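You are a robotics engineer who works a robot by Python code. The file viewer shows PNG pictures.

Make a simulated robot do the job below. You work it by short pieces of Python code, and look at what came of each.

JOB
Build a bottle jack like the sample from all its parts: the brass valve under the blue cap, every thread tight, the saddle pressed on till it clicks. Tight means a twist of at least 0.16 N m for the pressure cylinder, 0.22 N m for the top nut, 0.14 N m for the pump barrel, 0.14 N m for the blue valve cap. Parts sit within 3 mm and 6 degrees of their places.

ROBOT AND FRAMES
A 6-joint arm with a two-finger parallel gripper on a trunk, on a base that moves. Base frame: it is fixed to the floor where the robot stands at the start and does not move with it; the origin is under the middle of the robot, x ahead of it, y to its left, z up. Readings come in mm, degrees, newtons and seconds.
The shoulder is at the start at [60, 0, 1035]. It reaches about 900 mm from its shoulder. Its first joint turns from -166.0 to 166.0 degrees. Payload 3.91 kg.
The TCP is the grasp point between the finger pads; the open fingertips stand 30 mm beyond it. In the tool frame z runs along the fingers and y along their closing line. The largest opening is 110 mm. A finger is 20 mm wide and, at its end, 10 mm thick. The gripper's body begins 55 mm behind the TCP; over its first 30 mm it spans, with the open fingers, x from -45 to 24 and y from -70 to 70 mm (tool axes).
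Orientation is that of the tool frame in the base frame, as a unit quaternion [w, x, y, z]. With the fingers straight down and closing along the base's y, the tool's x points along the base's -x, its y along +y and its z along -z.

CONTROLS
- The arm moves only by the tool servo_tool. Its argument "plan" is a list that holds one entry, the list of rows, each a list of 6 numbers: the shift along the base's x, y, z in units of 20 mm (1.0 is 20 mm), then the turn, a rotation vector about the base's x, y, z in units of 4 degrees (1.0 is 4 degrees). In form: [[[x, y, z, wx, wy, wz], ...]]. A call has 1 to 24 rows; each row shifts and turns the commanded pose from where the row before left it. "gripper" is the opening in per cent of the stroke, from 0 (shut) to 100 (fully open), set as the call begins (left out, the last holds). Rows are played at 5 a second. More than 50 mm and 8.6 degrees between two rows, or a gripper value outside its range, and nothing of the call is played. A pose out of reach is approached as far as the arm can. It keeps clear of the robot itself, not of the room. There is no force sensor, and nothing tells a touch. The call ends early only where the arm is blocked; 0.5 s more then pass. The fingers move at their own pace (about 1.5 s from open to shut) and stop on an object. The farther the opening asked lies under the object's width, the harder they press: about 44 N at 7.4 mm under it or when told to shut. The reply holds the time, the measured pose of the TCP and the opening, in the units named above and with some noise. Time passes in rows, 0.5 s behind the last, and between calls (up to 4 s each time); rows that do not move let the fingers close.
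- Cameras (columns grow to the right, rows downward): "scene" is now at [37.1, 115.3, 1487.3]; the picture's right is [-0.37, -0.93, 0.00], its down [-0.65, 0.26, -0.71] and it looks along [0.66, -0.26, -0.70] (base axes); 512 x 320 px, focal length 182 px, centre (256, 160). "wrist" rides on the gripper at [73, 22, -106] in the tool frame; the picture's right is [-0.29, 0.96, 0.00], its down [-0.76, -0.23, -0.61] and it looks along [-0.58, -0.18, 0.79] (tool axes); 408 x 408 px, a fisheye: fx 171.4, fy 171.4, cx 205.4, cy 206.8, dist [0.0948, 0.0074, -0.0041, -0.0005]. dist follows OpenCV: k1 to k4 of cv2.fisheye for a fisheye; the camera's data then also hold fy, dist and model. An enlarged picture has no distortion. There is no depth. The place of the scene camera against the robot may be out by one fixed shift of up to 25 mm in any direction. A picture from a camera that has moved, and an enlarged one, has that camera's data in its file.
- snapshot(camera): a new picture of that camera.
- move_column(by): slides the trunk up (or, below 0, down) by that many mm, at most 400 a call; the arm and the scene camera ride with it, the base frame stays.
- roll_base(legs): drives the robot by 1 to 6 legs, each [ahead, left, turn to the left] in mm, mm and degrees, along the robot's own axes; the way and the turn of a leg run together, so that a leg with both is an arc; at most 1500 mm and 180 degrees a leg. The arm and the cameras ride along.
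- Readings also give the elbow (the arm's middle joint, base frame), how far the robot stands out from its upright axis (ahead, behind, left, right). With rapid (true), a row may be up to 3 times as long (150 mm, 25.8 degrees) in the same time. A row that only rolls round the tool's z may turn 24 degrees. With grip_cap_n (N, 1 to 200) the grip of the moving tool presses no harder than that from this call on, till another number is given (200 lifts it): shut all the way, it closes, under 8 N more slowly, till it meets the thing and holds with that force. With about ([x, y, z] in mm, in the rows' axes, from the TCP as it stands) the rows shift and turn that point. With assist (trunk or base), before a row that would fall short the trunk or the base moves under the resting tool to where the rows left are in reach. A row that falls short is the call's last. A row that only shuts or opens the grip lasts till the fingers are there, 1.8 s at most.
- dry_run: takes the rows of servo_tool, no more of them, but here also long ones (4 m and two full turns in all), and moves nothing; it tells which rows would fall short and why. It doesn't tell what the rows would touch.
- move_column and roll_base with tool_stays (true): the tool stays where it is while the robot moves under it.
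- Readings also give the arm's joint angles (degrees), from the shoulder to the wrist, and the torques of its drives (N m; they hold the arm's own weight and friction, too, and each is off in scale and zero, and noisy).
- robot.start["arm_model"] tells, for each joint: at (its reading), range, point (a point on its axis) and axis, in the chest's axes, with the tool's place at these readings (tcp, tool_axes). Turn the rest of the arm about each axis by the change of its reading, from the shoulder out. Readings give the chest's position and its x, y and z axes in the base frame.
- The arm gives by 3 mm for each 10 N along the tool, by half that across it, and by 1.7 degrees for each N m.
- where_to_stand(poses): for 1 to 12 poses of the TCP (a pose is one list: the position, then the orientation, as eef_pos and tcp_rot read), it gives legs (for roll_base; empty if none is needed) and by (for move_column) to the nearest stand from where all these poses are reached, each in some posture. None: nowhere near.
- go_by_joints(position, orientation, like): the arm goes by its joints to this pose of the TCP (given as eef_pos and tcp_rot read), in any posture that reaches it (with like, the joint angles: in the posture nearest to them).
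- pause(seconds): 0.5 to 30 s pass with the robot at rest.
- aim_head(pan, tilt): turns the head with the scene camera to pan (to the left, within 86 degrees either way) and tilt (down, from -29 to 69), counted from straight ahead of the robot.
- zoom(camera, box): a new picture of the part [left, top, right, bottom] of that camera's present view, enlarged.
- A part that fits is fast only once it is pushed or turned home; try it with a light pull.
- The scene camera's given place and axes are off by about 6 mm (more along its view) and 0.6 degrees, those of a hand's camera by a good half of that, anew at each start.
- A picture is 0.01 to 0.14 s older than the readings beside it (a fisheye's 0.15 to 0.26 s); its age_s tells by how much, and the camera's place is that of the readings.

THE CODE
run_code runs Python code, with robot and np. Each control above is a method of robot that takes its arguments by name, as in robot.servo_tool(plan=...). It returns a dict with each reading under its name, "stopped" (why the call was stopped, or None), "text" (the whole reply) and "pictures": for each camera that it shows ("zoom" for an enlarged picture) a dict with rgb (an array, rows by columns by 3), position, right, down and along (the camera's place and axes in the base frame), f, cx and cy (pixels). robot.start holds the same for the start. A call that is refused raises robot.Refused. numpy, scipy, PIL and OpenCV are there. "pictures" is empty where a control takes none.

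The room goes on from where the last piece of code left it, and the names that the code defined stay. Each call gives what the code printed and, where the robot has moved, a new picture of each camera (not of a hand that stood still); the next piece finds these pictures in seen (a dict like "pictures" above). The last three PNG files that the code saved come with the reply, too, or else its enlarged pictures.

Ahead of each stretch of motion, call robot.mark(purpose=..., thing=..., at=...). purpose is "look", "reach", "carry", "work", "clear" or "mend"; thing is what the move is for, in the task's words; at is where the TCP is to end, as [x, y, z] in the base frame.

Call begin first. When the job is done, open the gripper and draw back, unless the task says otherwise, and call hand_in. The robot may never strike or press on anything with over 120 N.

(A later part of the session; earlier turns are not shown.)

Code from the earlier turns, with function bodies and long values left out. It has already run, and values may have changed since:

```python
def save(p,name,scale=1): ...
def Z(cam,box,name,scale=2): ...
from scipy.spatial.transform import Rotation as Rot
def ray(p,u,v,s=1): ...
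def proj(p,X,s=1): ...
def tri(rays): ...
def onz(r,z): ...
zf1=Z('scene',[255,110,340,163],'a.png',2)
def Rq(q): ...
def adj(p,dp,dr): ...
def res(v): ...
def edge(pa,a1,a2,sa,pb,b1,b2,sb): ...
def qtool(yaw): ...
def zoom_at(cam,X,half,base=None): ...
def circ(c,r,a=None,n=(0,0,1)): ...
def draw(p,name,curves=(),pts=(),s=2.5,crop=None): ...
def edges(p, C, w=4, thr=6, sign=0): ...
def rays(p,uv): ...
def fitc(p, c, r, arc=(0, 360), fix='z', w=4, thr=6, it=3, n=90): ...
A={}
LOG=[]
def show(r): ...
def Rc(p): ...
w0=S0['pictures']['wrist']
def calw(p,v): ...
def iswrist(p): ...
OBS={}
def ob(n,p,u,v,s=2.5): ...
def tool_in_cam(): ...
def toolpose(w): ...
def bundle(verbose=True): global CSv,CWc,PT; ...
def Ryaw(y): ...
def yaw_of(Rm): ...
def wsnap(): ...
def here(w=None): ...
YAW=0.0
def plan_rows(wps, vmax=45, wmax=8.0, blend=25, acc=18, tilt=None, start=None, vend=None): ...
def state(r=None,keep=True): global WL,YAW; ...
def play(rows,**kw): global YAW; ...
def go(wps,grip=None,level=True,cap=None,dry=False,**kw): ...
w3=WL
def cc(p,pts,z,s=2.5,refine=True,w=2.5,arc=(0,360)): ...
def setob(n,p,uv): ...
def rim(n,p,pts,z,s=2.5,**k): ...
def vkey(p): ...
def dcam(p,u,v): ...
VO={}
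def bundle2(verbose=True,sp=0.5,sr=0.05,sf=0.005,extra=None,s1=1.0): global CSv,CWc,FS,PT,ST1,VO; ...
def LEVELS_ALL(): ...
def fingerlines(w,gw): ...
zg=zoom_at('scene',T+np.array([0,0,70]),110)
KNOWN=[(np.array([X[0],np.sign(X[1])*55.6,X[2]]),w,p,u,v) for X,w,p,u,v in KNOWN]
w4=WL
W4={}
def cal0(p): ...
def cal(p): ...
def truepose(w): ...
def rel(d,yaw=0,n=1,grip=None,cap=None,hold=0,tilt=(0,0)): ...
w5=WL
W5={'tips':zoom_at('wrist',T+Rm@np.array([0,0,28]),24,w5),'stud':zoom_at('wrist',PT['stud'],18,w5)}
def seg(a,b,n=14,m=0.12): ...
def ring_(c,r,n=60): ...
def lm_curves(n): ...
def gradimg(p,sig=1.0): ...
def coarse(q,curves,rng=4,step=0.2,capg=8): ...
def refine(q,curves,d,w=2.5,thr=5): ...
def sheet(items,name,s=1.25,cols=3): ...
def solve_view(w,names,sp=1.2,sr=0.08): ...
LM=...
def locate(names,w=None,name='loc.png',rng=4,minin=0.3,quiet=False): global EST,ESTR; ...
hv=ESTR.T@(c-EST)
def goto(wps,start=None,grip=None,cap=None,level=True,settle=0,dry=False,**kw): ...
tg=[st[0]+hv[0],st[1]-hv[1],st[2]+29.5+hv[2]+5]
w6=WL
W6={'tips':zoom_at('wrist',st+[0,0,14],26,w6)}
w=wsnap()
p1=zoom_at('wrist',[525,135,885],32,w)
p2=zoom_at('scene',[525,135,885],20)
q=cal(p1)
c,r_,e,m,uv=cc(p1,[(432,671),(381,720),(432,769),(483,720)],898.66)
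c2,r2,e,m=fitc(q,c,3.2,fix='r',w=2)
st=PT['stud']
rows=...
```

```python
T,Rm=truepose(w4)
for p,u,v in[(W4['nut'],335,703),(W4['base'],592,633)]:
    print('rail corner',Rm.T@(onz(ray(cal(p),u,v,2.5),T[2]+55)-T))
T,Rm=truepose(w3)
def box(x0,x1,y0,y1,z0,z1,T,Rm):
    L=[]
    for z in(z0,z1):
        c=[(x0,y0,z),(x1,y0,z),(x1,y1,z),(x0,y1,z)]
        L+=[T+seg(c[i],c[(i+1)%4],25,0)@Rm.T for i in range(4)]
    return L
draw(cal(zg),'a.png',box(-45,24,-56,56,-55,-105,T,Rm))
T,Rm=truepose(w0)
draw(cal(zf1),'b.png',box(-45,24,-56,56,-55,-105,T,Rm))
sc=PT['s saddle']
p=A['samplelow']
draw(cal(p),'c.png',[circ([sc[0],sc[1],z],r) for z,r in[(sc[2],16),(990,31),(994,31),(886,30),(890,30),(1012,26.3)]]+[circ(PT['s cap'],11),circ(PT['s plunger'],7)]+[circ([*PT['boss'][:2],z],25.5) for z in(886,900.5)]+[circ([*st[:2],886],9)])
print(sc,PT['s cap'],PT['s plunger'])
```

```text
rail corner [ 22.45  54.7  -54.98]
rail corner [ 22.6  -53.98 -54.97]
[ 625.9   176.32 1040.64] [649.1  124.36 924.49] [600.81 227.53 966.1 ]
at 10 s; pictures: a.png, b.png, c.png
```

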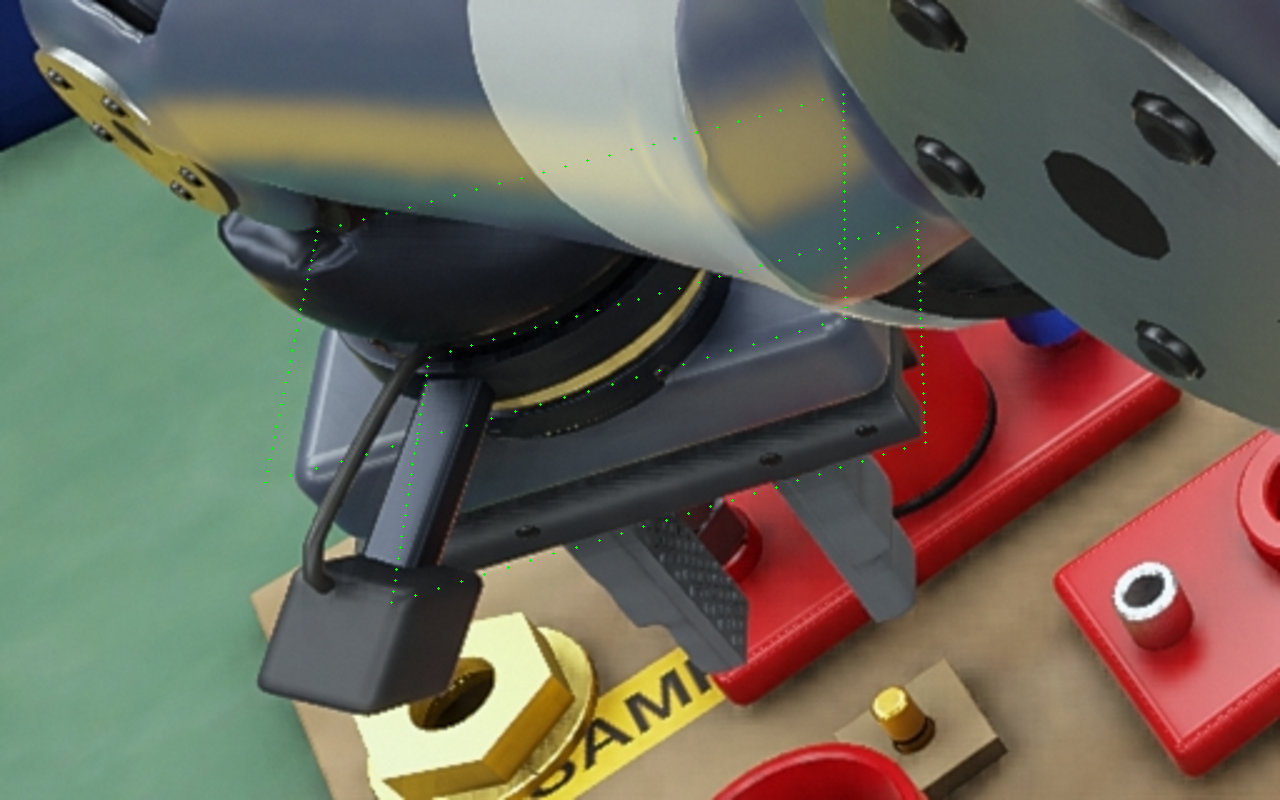

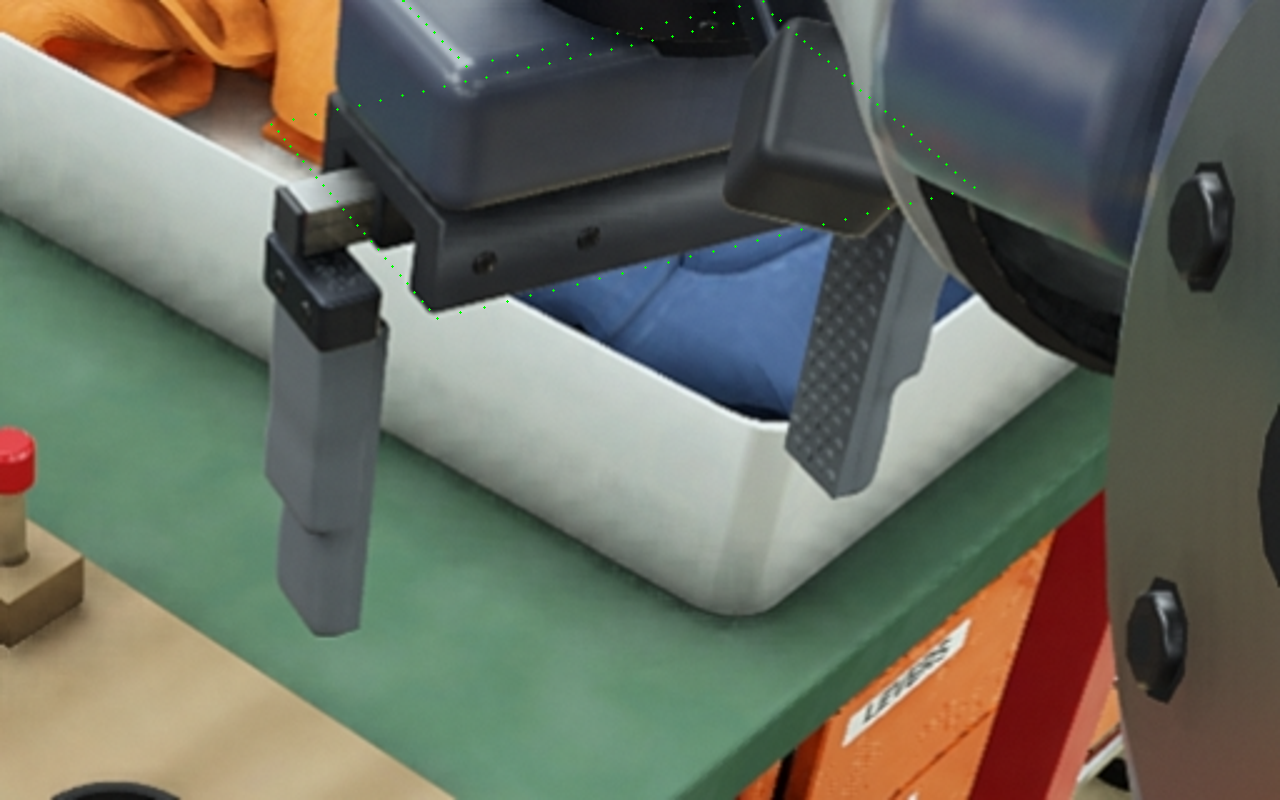

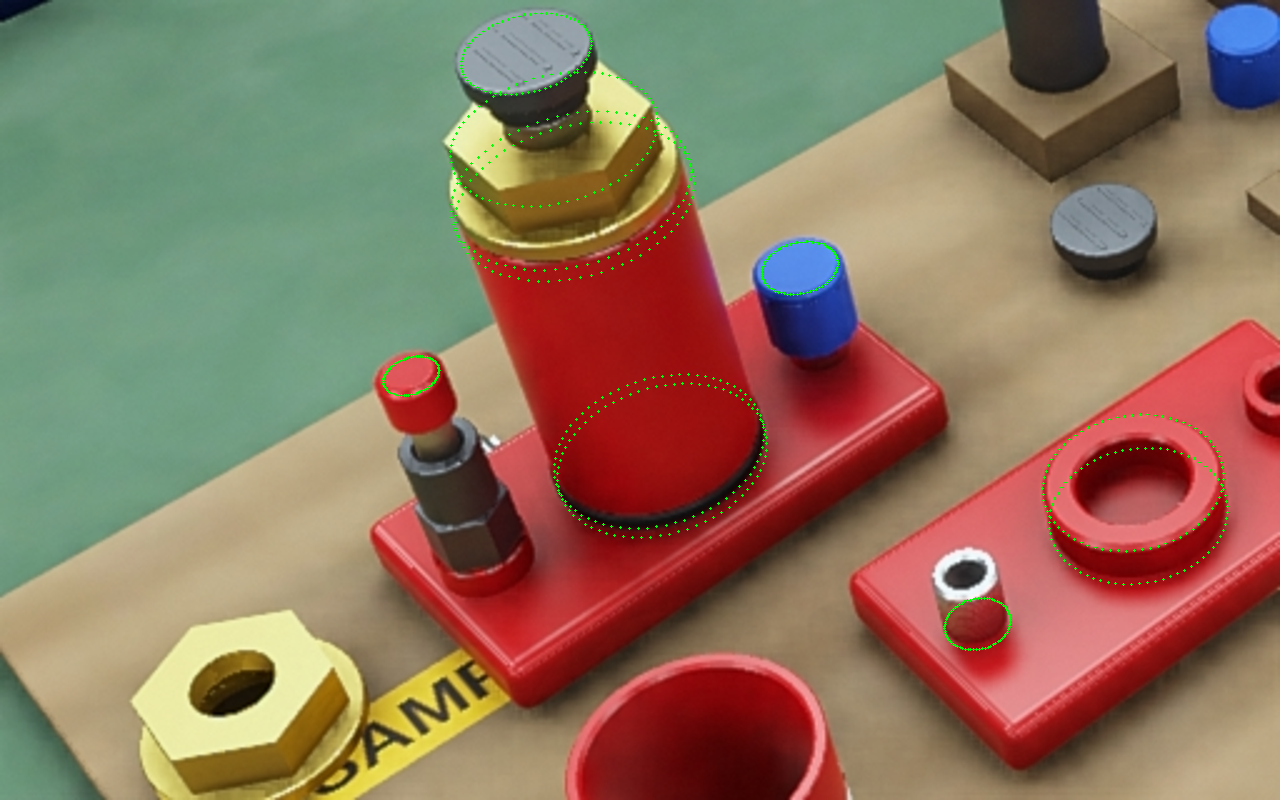

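```python
PT['valve2']=np.array([530.35,128.6,898.7]);OBS['valve2']=[];LM['valve2']=dict(r=[(3.2,0)])
# depth of the seat
q=cal(W6['tips']);o,d=ray(q,512,334,2.5)
for z in(884,886,888,890,892): print(z,np.linalg.norm(onz((o,d),z)[:2]-st[:2]))
ax=PT['stud']-PT['pboss'];ang=np.degrees(np.arctan2(ax[1],ax[0]));print('base axis',ang,np.linalg.norm(ax[:2]))
YB=ang-90;U=np.array([np.cos(np.radians(YB)),np.sin(np.radians(YB)),0]);V=np.array([-U[1],U[0],0])
tg=PT['valve2']+6.3*V;tg[2]=922.5
robot.mark(purpose='mend',thing='brass valve',at=[round(x) for x in tg])
r=goto([(tg[0],tg[1],958,YB-90),(tg[0],tg[1],tg[2],YB-90)],grip=24,vmax=40,acc=16,vend=7,blend=22)
locate(['stud','valve2','boss','pboss'])
w7=WL;W7={'tips':zoom_at('wrist',PT['valve2']+[0,0,-10],28,w7)};save(W7['tips'],'a.png',2.5)
print('valve in tool',ESTR.T@(PT['valve2']-EST))
```

```text
884 7.345634493720592
886 6.415090332005923
888 5.484728982756331
890 4.554662474301709
892 3.625117748345616
base axis 112.80981102394534 113.73632643956535
rows 13 aim [527.91 134.41 922.5  -67.19]
t 13.1 stop None eef [527.6, 135.3, 925.6] w 24.1 q [-38.7, 36.9, 0.0, 87.6, -0.2, 55.7, 106.0] tq [1.98, -14.19, -0.01, -6.46, 0.1, -0.07, -0.04] chest z 1034.3
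   TCP [526.63 134.79 922.02] yaw -67.14 tilt [-0.32  0.09]
   stud [0.13 0.11] in 0.98; valve2 [-0.23 -0.23] in 0.43; boss [-0.6 -0.7] in 0.00; pboss [0.64 1.15] in 0.11
   view offset [ 1.04  1.57  1.05 -0.   -0.02 -0.01] sd [0.34 0.86 1.06]
   TRUE TCP [527.68 136.36 923.07] yaw -67.15 tilt [-0.32  0.07]
valve in tool [-8.07 -0.47 24.41]
at 13 s; pictures: scene, wrist, loc.png, a.png
```

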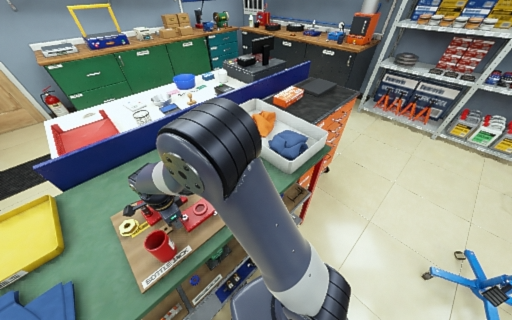

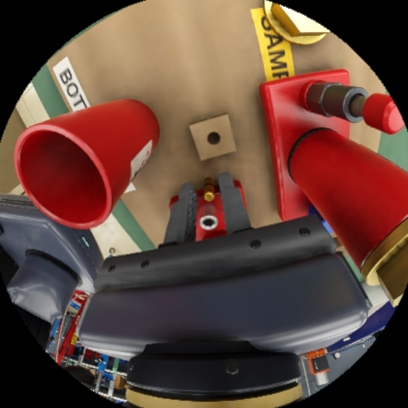

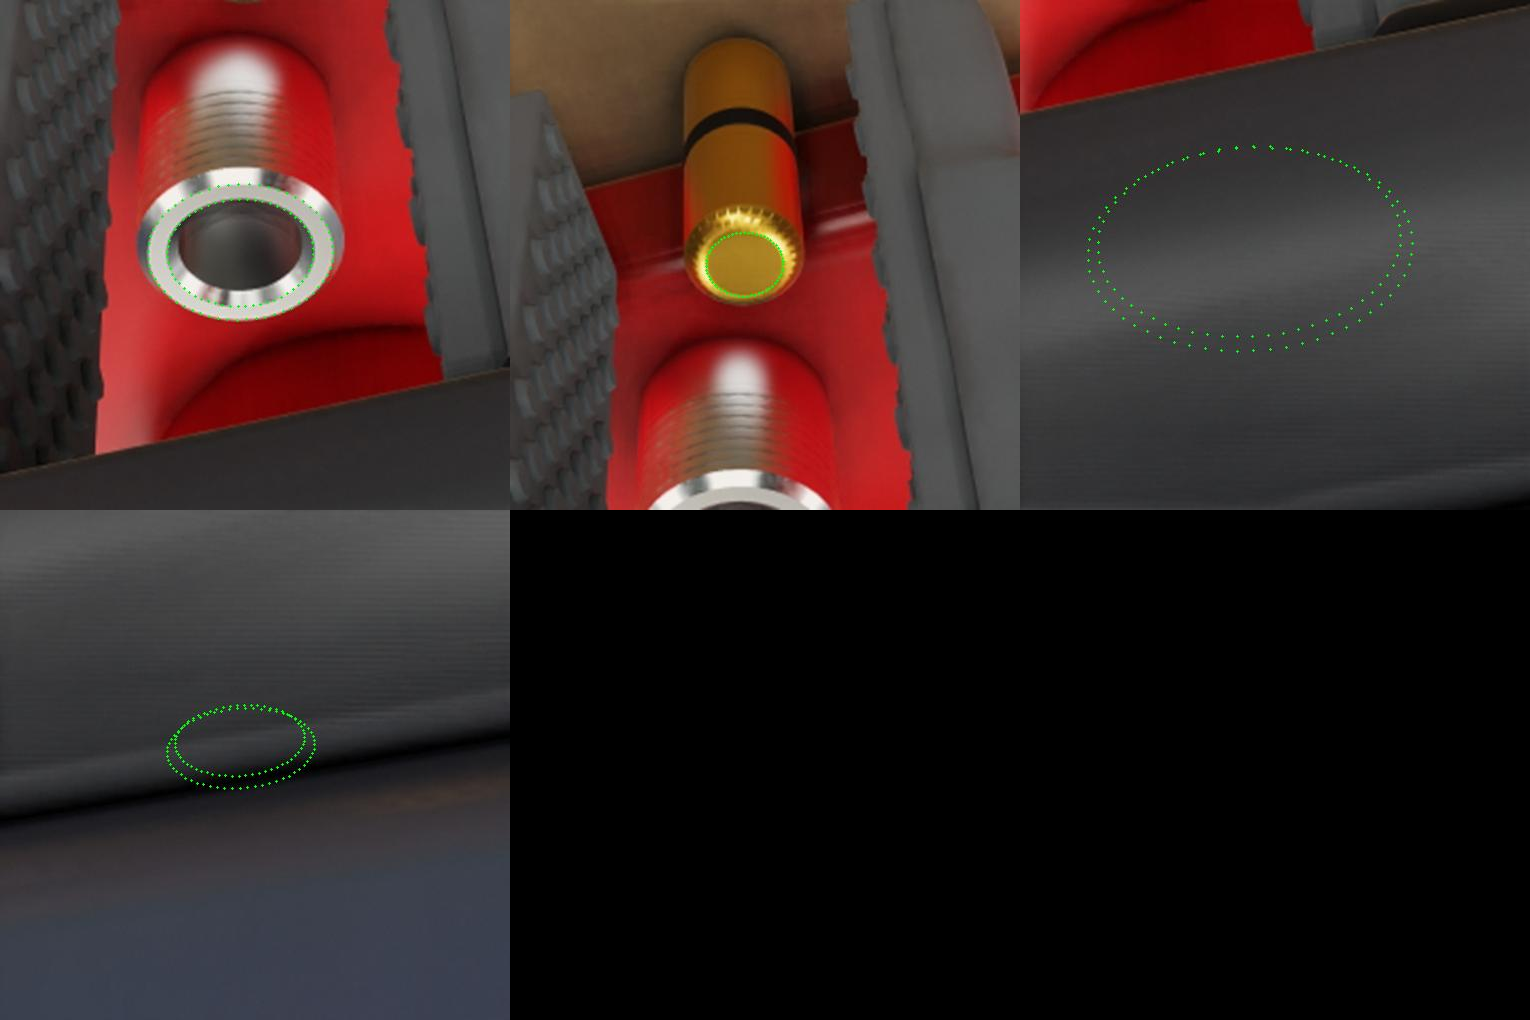

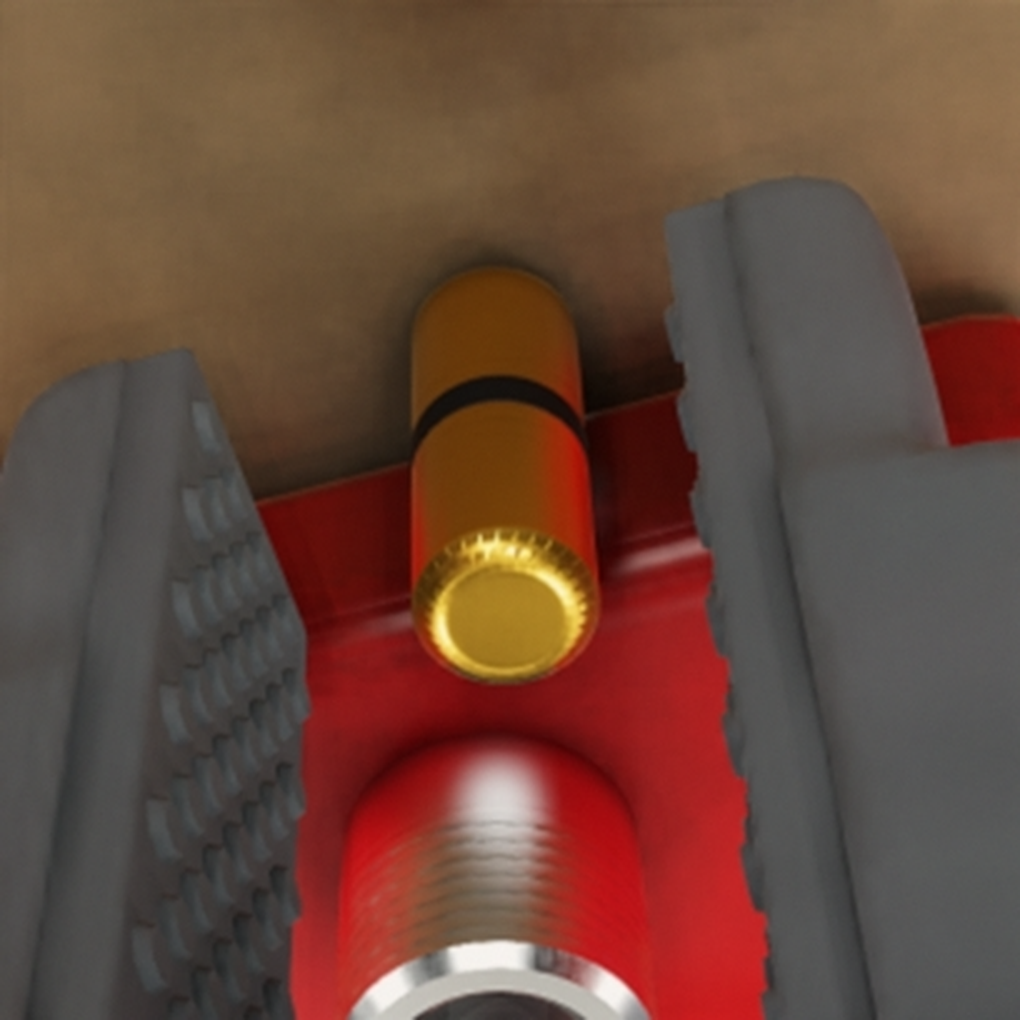

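```python
locate(['stud','valve2','sleeve top','vNR'],name='loc.png')
print('valve in tool',ESTR.T@(PT['valve2']-EST))
q=cal(W7['tips'])
for u,v in[(258,500),(410,461),(590,413),(680,392),(930,323)]:
    X=onz(ray(q,u,v,2.5),869);print(X,'v rel valve',(X-PT['valve2'])@V,'in tool',ESTR.T@(X-EST))
for u,v in[(190,349),(308,632),(667,215)]:
    print('tip',ESTR.T@(onz(ray(q,u,v,2.5),EST[2]-30)-EST))
```

```text
stud [0.15 0.06] in 0.98; valve2 [-0.26 -0.29] in 0.38; sleeve top [ 0.25 -0.28] in 0.75; vNR [-0.04  0.4 ] in 0.52
   view offset [ 1.13  0.8   0.27 -0.02 -0.02 -0.02] sd [0.26 0.44 0.42]
   TRUE TCP [527.78 135.56 922.32] yaw -67.16 tilt [-0.34  0.06]
valve in tool [-7.29 -0.25 23.65]
[516.51 115.57 869.  ] v rel valve -6.643865716353239 in tool [-13.77 -17.96  53.45]
[525.78 119.4  869.  ] v rel valve -6.710734743156196 in tool [-13.85  -7.94  53.41]
[536.52 123.97 869.  ] v rel valve -6.663319358145542 in tool [-13.81   3.73  53.37]
[541.83 126.   869.  ] v rel valve -6.845493418684864 in tool [-13.99   9.42  53.36]
[556.18 132.28 869.  ] v rel valve -6.6215124691655225 in tool [-13.78  25.08  53.3 ]
tip [  9.45 -12.63  30.  ]
tip [ -9.31 -12.43  30.09]
tip [ 9.63 12.98 29.91]
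at 13 s; pictures: loc.png
```

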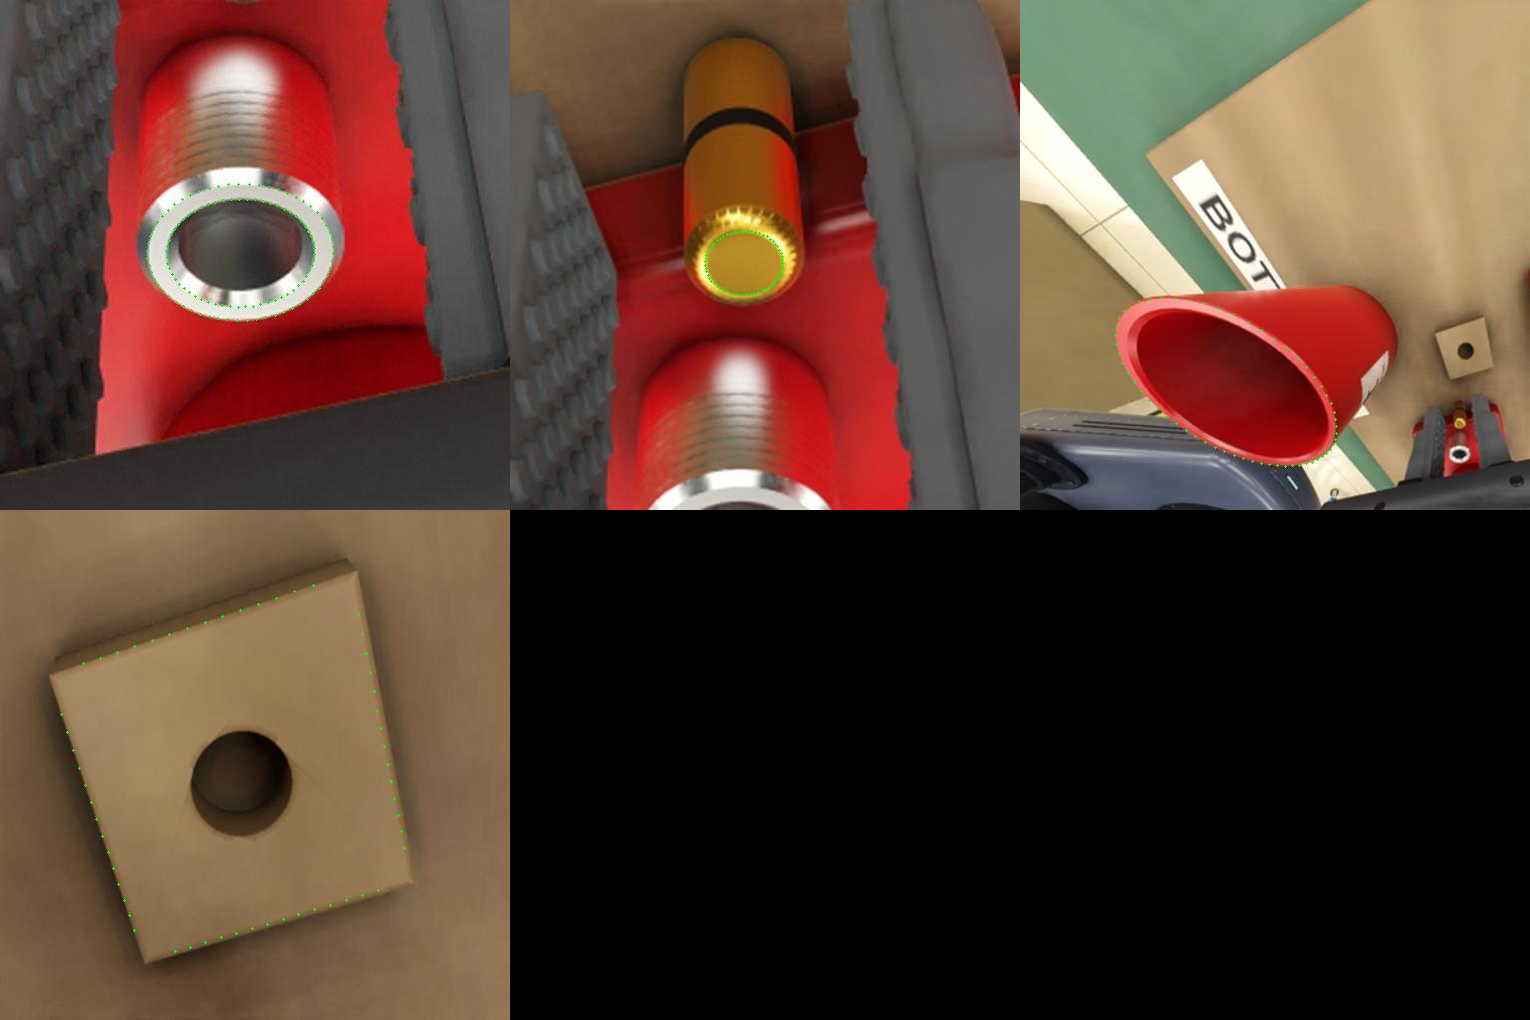

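```python
tg=PT['valve2']+5.4*V;tg[2]=911
robot.mark(purpose='mend',thing='brass valve',at=[round(x) for x in tg])
r=goto([(tg[0],tg[1],tg[2],YAW)],vmax=8,acc=6,level=False)
locate(['stud','valve2','sleeve top','vNR'],name=None)
print('valve in tool',ESTR.T@(PT['valve2']-EST))
hv=ESTR.T@(PT['valve2']-EST)
if abs(hv[0])<7 and abs(hv[1])<1.5:
    r=rel([0,0,0],grip=6,cap=200)
    w8=WL;T,Rm=toolpose(w8);W8={'tips':zoom_at('wrist',T+Rm@np.array([-5,0,26]),24,w8)};save(W8['tips'],'a.png',2.5)
    r=rel(3*V+[0,0,5],n=2,hold=1)
    w9=WL;T,Rm=toolpose(w9);W9={'tips':zoom_at('wrist',T+Rm@np.array([-5,0,26]),24,w9)};save(W9['tips'],'b.png',2.5)
```

```text
rows 3 aim [528.26 133.58 911.   -67.14]
t 13.9 stop None eef [527.9, 133.3, 913.0] w 24.1 q [-38.5, 37.8, 0.0, 88.2, -0.1, 54.2, 105.8] tq [2.53, -13.89, 0.02, -5.54, -0.14, 0.06, -0.06] chest z 1034.3
   TCP [527.75 132.93 912.72] yaw -67.18 tilt [-0.25  0.04]
   stud [0.08 0.05] in 0.97; valve2 [-0.21 -0.5 ] in 0.47; sleeve top [ 0.31 -0.22] in 0.75; vNR [0.5  0.59] in 0.45
   view offset [ 0.09  1.22  0.2  -0.02  0.01  0.02] sd [0.25 0.41 0.37]
   TRUE TCP [527.85 134.11 912.95] yaw -67.16 tilt [-0.26  0.05]
valve in tool [-5.99  0.2  14.27]
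t 15.0 stop None eef [527.4, 133.5, 913.2] w 8.7 q [-38.4, 37.8, 0.0, 88.4, 0.1, 53.9, 105.8] tq [1.51, -13.2, 0.0, -5.86, -0.16, 0.12, 0.06] chest z 1034.4
   TCP [526.91 131.91 912.46] yaw -67.38 tilt [-0.13  0.14]
t 15.9 stop None eef [526.6, 135.6, 917.1] w 8.7 q [-38.8, 37.4, 0.0, 88.0, 0.0, 54.7, 106.3] tq [1.74, -15.05, -0.07, -6.39, 0.17, 0.12, -0.04] chest z 1034.3
   TCP [525.78 135.57 915.89] yaw -67.43 tilt [-0.09  0.23]
at 16 s; pictures: scene, wrist, a.png, b.png
```

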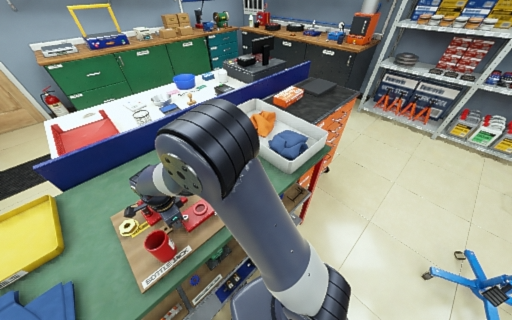

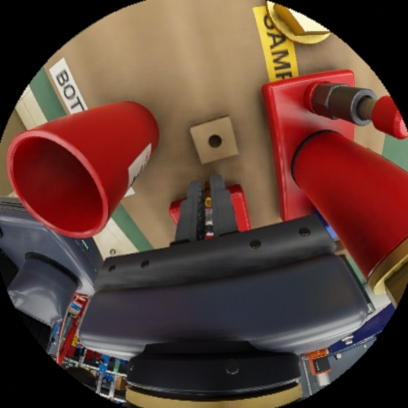

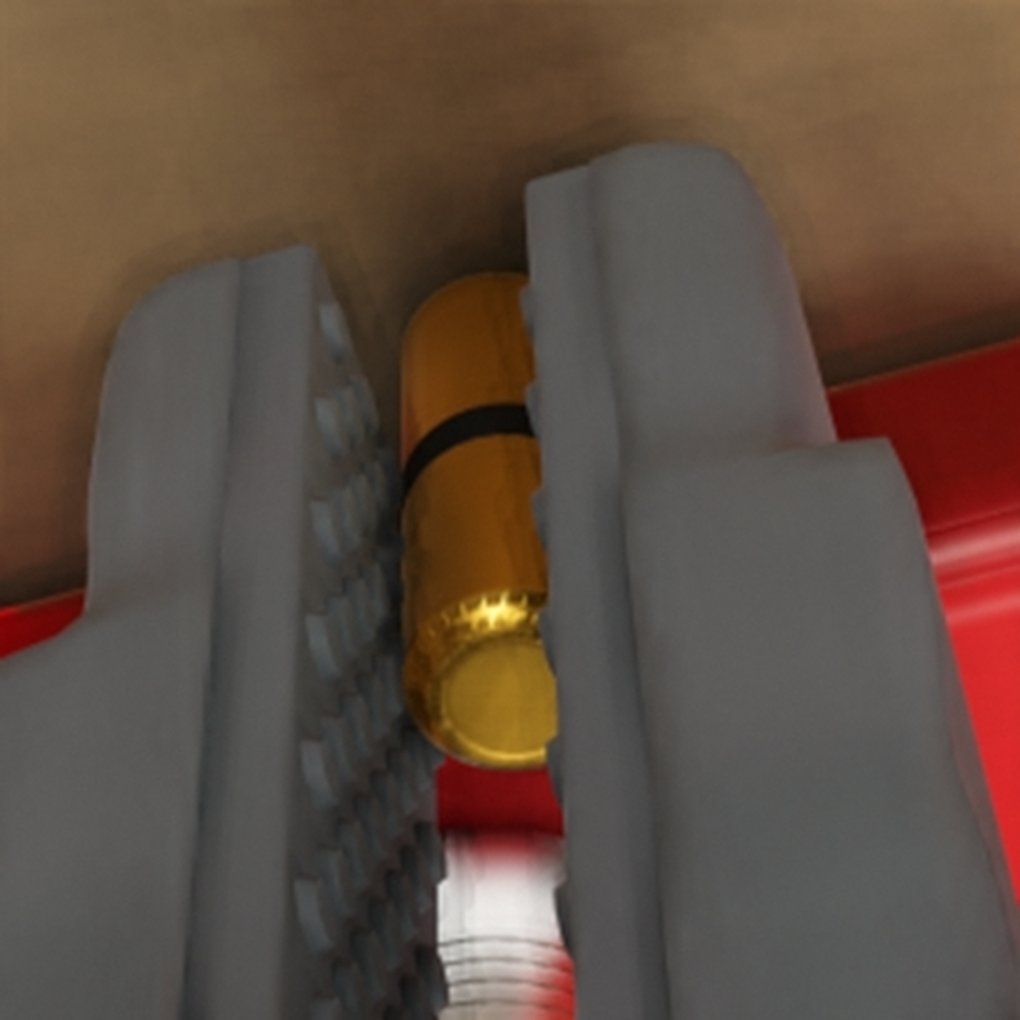

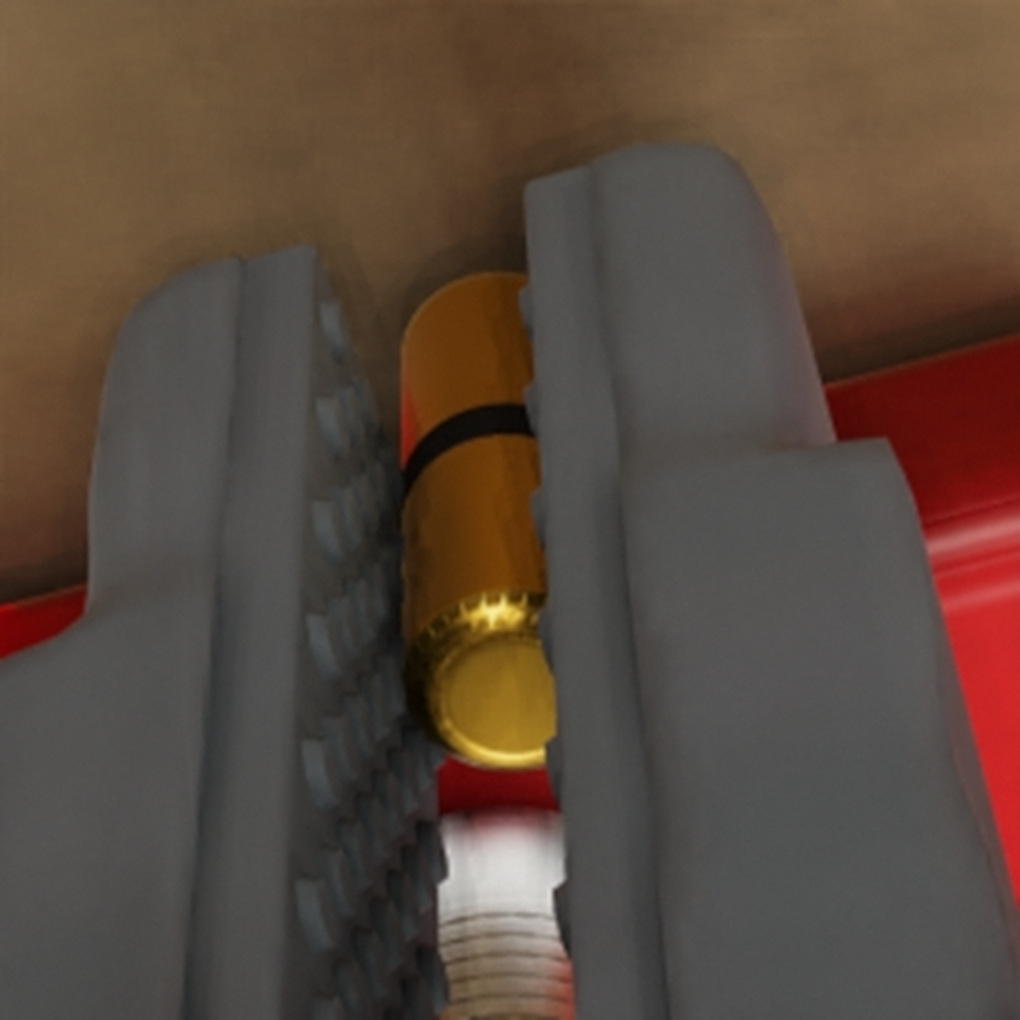

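```python
locate(['sleeve top','vNR'],w9,name=None)
def intool(p,w,u,v,zt,s=2.5):
    T,Rm=truepose(w);o,d=ray(cal(p),u,v,s);o=Rm.T@(o-T);d=Rm.T@d;return o+d*(zt-o[2])/d[2]
def toolcam(p,w):
    # the picture's camera, expressed in the tool frame (z flipped to point up so that circle tools work)
    T,Rm=toolpose(w);q=cal0(p);F=np.diag([-1.,1,-1])@Rm.T;o=dict(q);o['position']=F@(q['position']-T)
    for k in('right','down','along'): o[k]=F@q[k]
    return o
qt=toolcam(W9['tips'],w9);hv=np.array([6.0,0,-14.3])
draw(qt,'a.png',[circ(hv,3.2),circ(hv-[0,0,2],5),circ(hv-[0,0,28.5],5),circ(hv-[0,0,18.2],5.1)])
st=PT['stud'];tg=st-Ryaw(YAW)@np.array([-6.0,0,0]);tg[2]=st[2]+44.3+5
robot.mark(purpose='carry',thing='brass valve',at=[round(x) for x in tg])
r=goto([(EST[0],EST[1],tg[2]+2,YAW),(*tg,YAW)],vmax=20,acc=9,vend=5,blend=12,level=False)
locate(['stud','sleeve top','vNR'])
w10=WL;T,Rm=toolpose(w10);W10={'tips':zoom_at('wrist',T+Rm@np.array([-5,0,38]),24,w10)};save(W10['tips'],'b.png',2.5)
print('stud in tool',ESTR.T@(st-EST))
```

```text
sleeve top [ 0.07 -0.96] in 0.73; vNR [-0.53 -0.2 ] in 0.50
   view offset [ 0.97  0.43  0.17 -0.03 -0.03 -0.02] sd [0.27 0.37 0.49]
   TRUE TCP [526.77 135.95 916.11] yaw -67.44 tilt [-0.12  0.21]
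rows 7 aim [529.82 109.76 957.56 -67.43]
t 17.6 stop None eef [530.1, 107.4, 959.2] w 8.7 q [-35.7, 31.7, 0.0, 88.7, 0.1, 59.6, 103.2] tq [1.36, -13.67, -0.04, -6.52, 0.05, -0.01, 0.0] chest z 1034.3
   TCP [530.48 108.58 956.83] yaw -67.43 tilt [-0.04  0.12]
   stud [-0.81 -0.29] in 0.33; sleeve top [ 0.63 -0.11] in 0.80; vNR [0.12 0.55] in 0.50
   view offset [0.01 2.4  0.31 0.   0.01 0.05] sd [0.33 0.39 0.65]
   TRUE TCP [530.54 111.   957.13] yaw -67.38 tilt [-0.03  0.13]
stud in tool [-6.88 -1.03 48.88]
at 18 s; pictures: scene, wrist, a.png, loc.png, b.png
```

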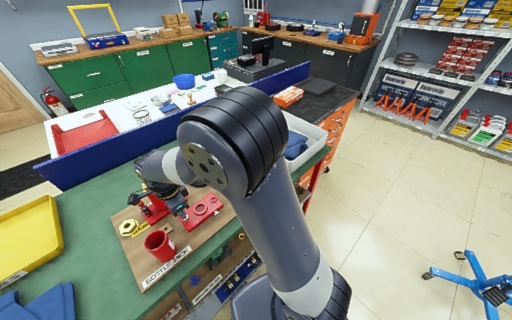

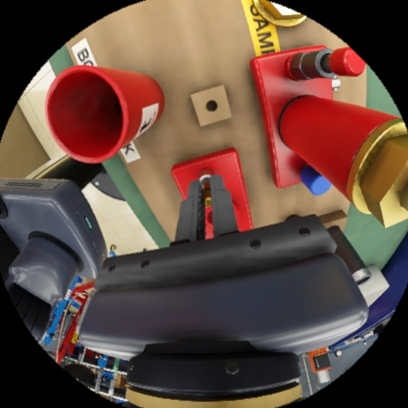

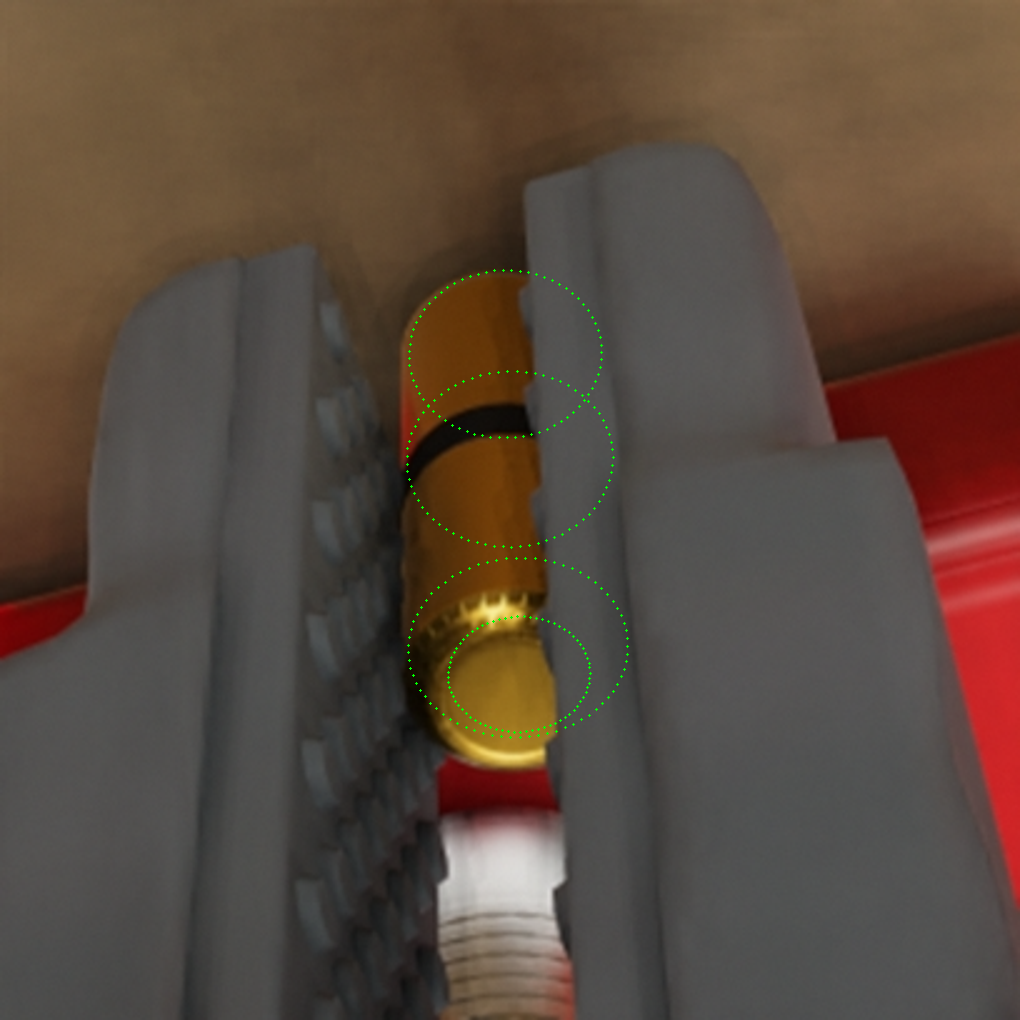

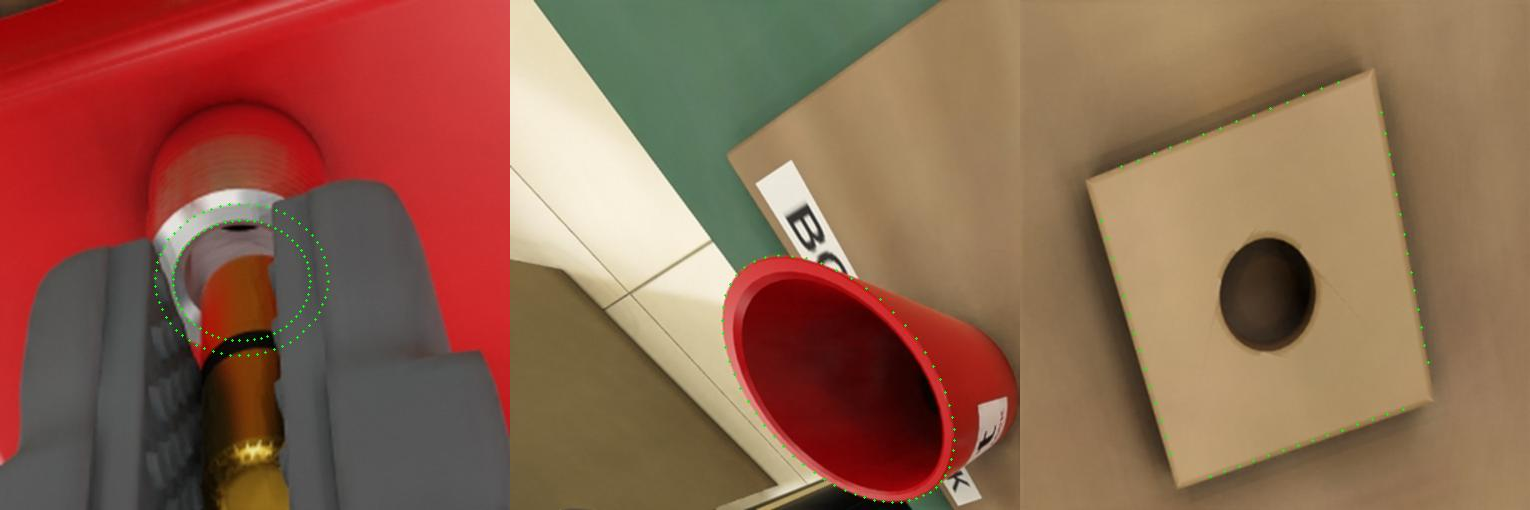

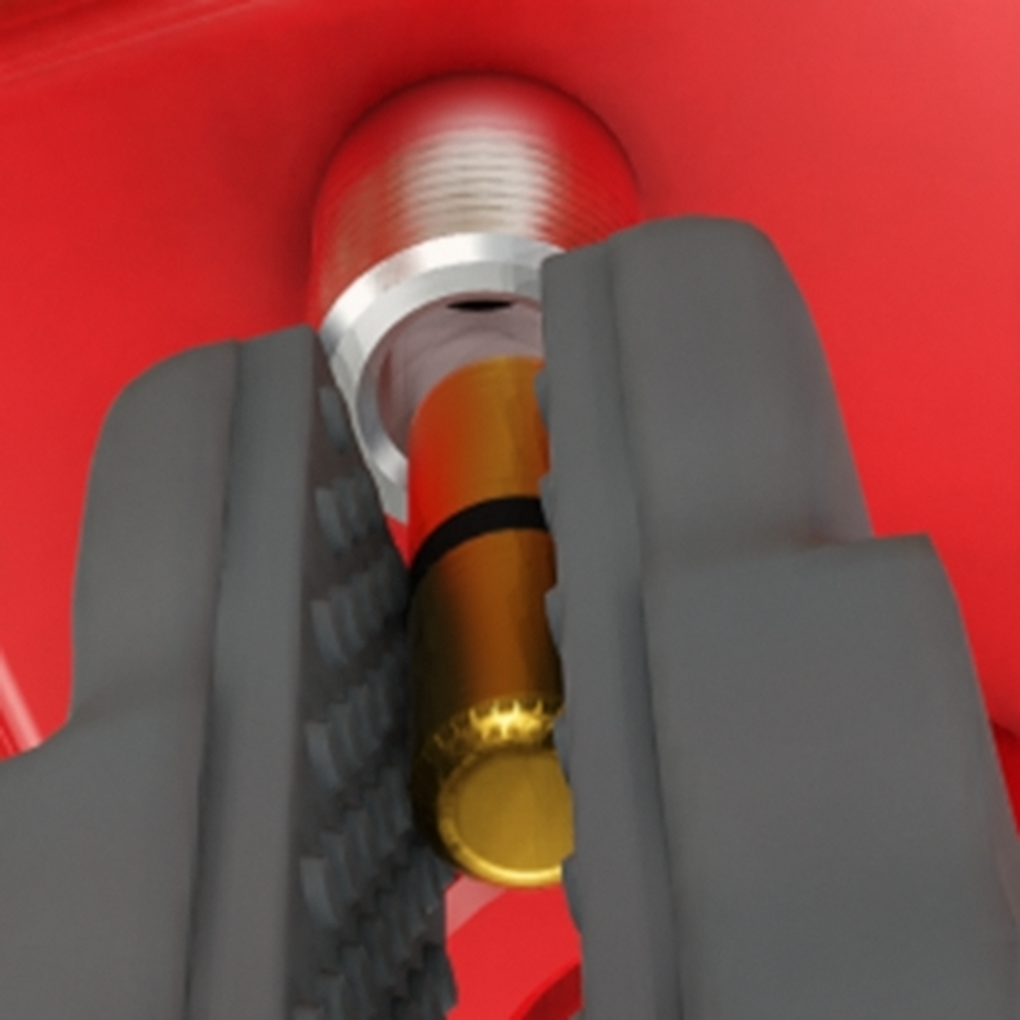

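```python
for n in('boss','pboss'): OBS[n]=[o for o in OBS[n] if vkey(o[0])!=vkey(w7)]
ob('valve2',p2,648,342);setob('valve2',p1,proj(cal(p1),[530.39,128.57,898.66]))
# block corners were found as a whole outline; keep that landmark apart from the single corner
for X,u,v in [((9.4,-12.65,30),190,349),((-9.4,-12.65,30),308,632),((9.4,12.65,30),667,215)]: KNOWN.append((np.array(X,float),w7,W7['tips'],u/2.5,v/2.5))
bundle2(verbose=['valve2','stud','boss','pboss','vNR','bNLb','nut top','sleeve top'],sp=1.1,sr=0.08,s1=0.5,sf=0.002)
```

```text
cost 64.7 scene [ 2.03 16.21 -3.31  0.45 -0.43  0.44] wrist [-3.06 -3.3  -3.55  0.03  0.3   0.26] [0.33 0.38 0.45 0.14 0.11 0.08] f% [-0.01 -0.07] stand1 [ 0.12 -0.12 -0.   -0.01]
   s [  37.1  115.3 1487.3] [-0.02 -0.07 -0.02 -0.   -0.   -0.01]
   w [ 337.  -110.9 1252.3] [ 0.22 -0.86 -0.75 -0.03  0.04 -0.04]
   w [ 452.8  198.7 1090.7] [ 0.6   0.29  0.44  0.03 -0.02 -0.02]
   w [ 457.5  197.6 1025.3] [-1.75 -1.26  0.47 -0.03  0.02 -0.04]
   s [ 149.8  -35.1 1487.3] [ 0.04  0.03 -0.01  0.01 -0.01  0.02]
   w [ 458.8  199.8 1026.8] [-2.25 -0.6  -0.94  0.07 -0.    0.03]
   w [ 460.5  126.6 1071.8] [ 0.04  0.75 -1.03  0.01  0.   -0.02]
   w [ 518.9  211.5 1027.6] [ 1.02 -0.05  0.6  -0.01 -0.04 -0.04]
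   w [ 520.   209.5 1018.4] [ 0.02  0.25  0.42 -0.02  0.01  0.01]
   w [ 518.7  211.9 1021.8] [ 1.06 -0.05  0.4  -0.02 -0.02 -0.01]
   w [ 523.2  184.8 1062.8] [0.05 1.59 0.19 0.01 0.01 0.05]
   w [ 451.  -261.8 1252.6] [-1.2  -0.14 -0.42 -0.02  0.04  0.03]
   s [ 150.   -33.7 1487.2] [-0.02  0.1   0.01  0.01  0.    0.  ]
nut top [582.12 295.76 891.33] [0.81 0.76 0.93] [0.7 0.4 0.7 0.6 0.4 0.5 0.1]
sleeve top [450.17 175.94 969.06] [0.53 0.48 0.63] [0.9 0.4 0.4 0.6 0.9 0.9 0.6 0.6 0.6 0.9 1.7]
stud [531.88 103.88 909.24] [0.52 0.48 0.68] [1.5 2.  0.4 0.7 0.6 0.3 0.  0.4 0.9 0.8 0.4 4.7]
boss [553.87  51.68 902.39] [0.57 0.51 0.71] [0.8 2.1 1.6 1.  0.8 0.4 0.4 0.2]
pboss [575.94  -0.87 899.46] [0.61 0.55 0.72] [0.2 0.2 0.5 0.6 0.8 0.3 0.2]
bNLb [645.24 -35.24 870.01] [0.74 0.61 0.9 ] [1.  1.3 0.6 0.7 1.3]
vNR [519.81 154.15 878.82] [0.54 0.48 0.82] [1.1 0.2 1.  1.1 1.5 1.4 0.3 1.6]
valve2 [529.78 128.08 900.25] [0.54 0.5  0.75] [0.7 0.6 0.  0.6]
known [0.5 0.6 1.7 0.8 1.4 0.5 2.4 1.2 1.  1.9 0.5 1.1 1.9]
at 18 s; pictures: none, as the robot has not moved
```

```python
st=PT['stud'];EST,ESTR=truepose(w10)
qt=toolcam(W10['tips'],w10);F=np.diag([-1.,1,-1]);s_t=F@ESTR.T@(st-EST);print('stud (up-frame)',s_t)
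c,r_,e,m=fitc(qt,s_t,6.38,arc=(170,275),fix='none',w=6);print(c,m)
c2,r_,e,m=fitc(qt,s_t,8.04,arc=(170,260),fix='none',w=6);print(c2,m)
c3,r_,e,m=fitc(qt,s_t-[0,0,20],9,arc=(110,230),fix='r',w=8);print('foot',c3,m)
hv=np.array([6.9,-0.3,-13.8])
draw(qt,'a.png',[circ(c,6.38),circ(c,8.04),circ(c-[0,0,1],9),circ(c-[0,0,20],9),circ(hv,3.2),circ(hv-[0,0,2],5),circ(hv-[0,0,29.4],5),circ(hv-[0,0,17.6],5.1)])
ps=zoom_at('scene',st+[0,0,10],10);save(ps,'b.png',2.5)
```

```text
stud (up-frame) [  6.35  -1.12 -47.77]
[  6.43  -1.99 -47.77] 0.09366312135759536
[  6.36  -1.76 -47.77] 0.023783804129529074
foot [  4.33  -0.9  -61.77] 0.0678311769674016
at 18 s; pictures: a.png, b.png
```

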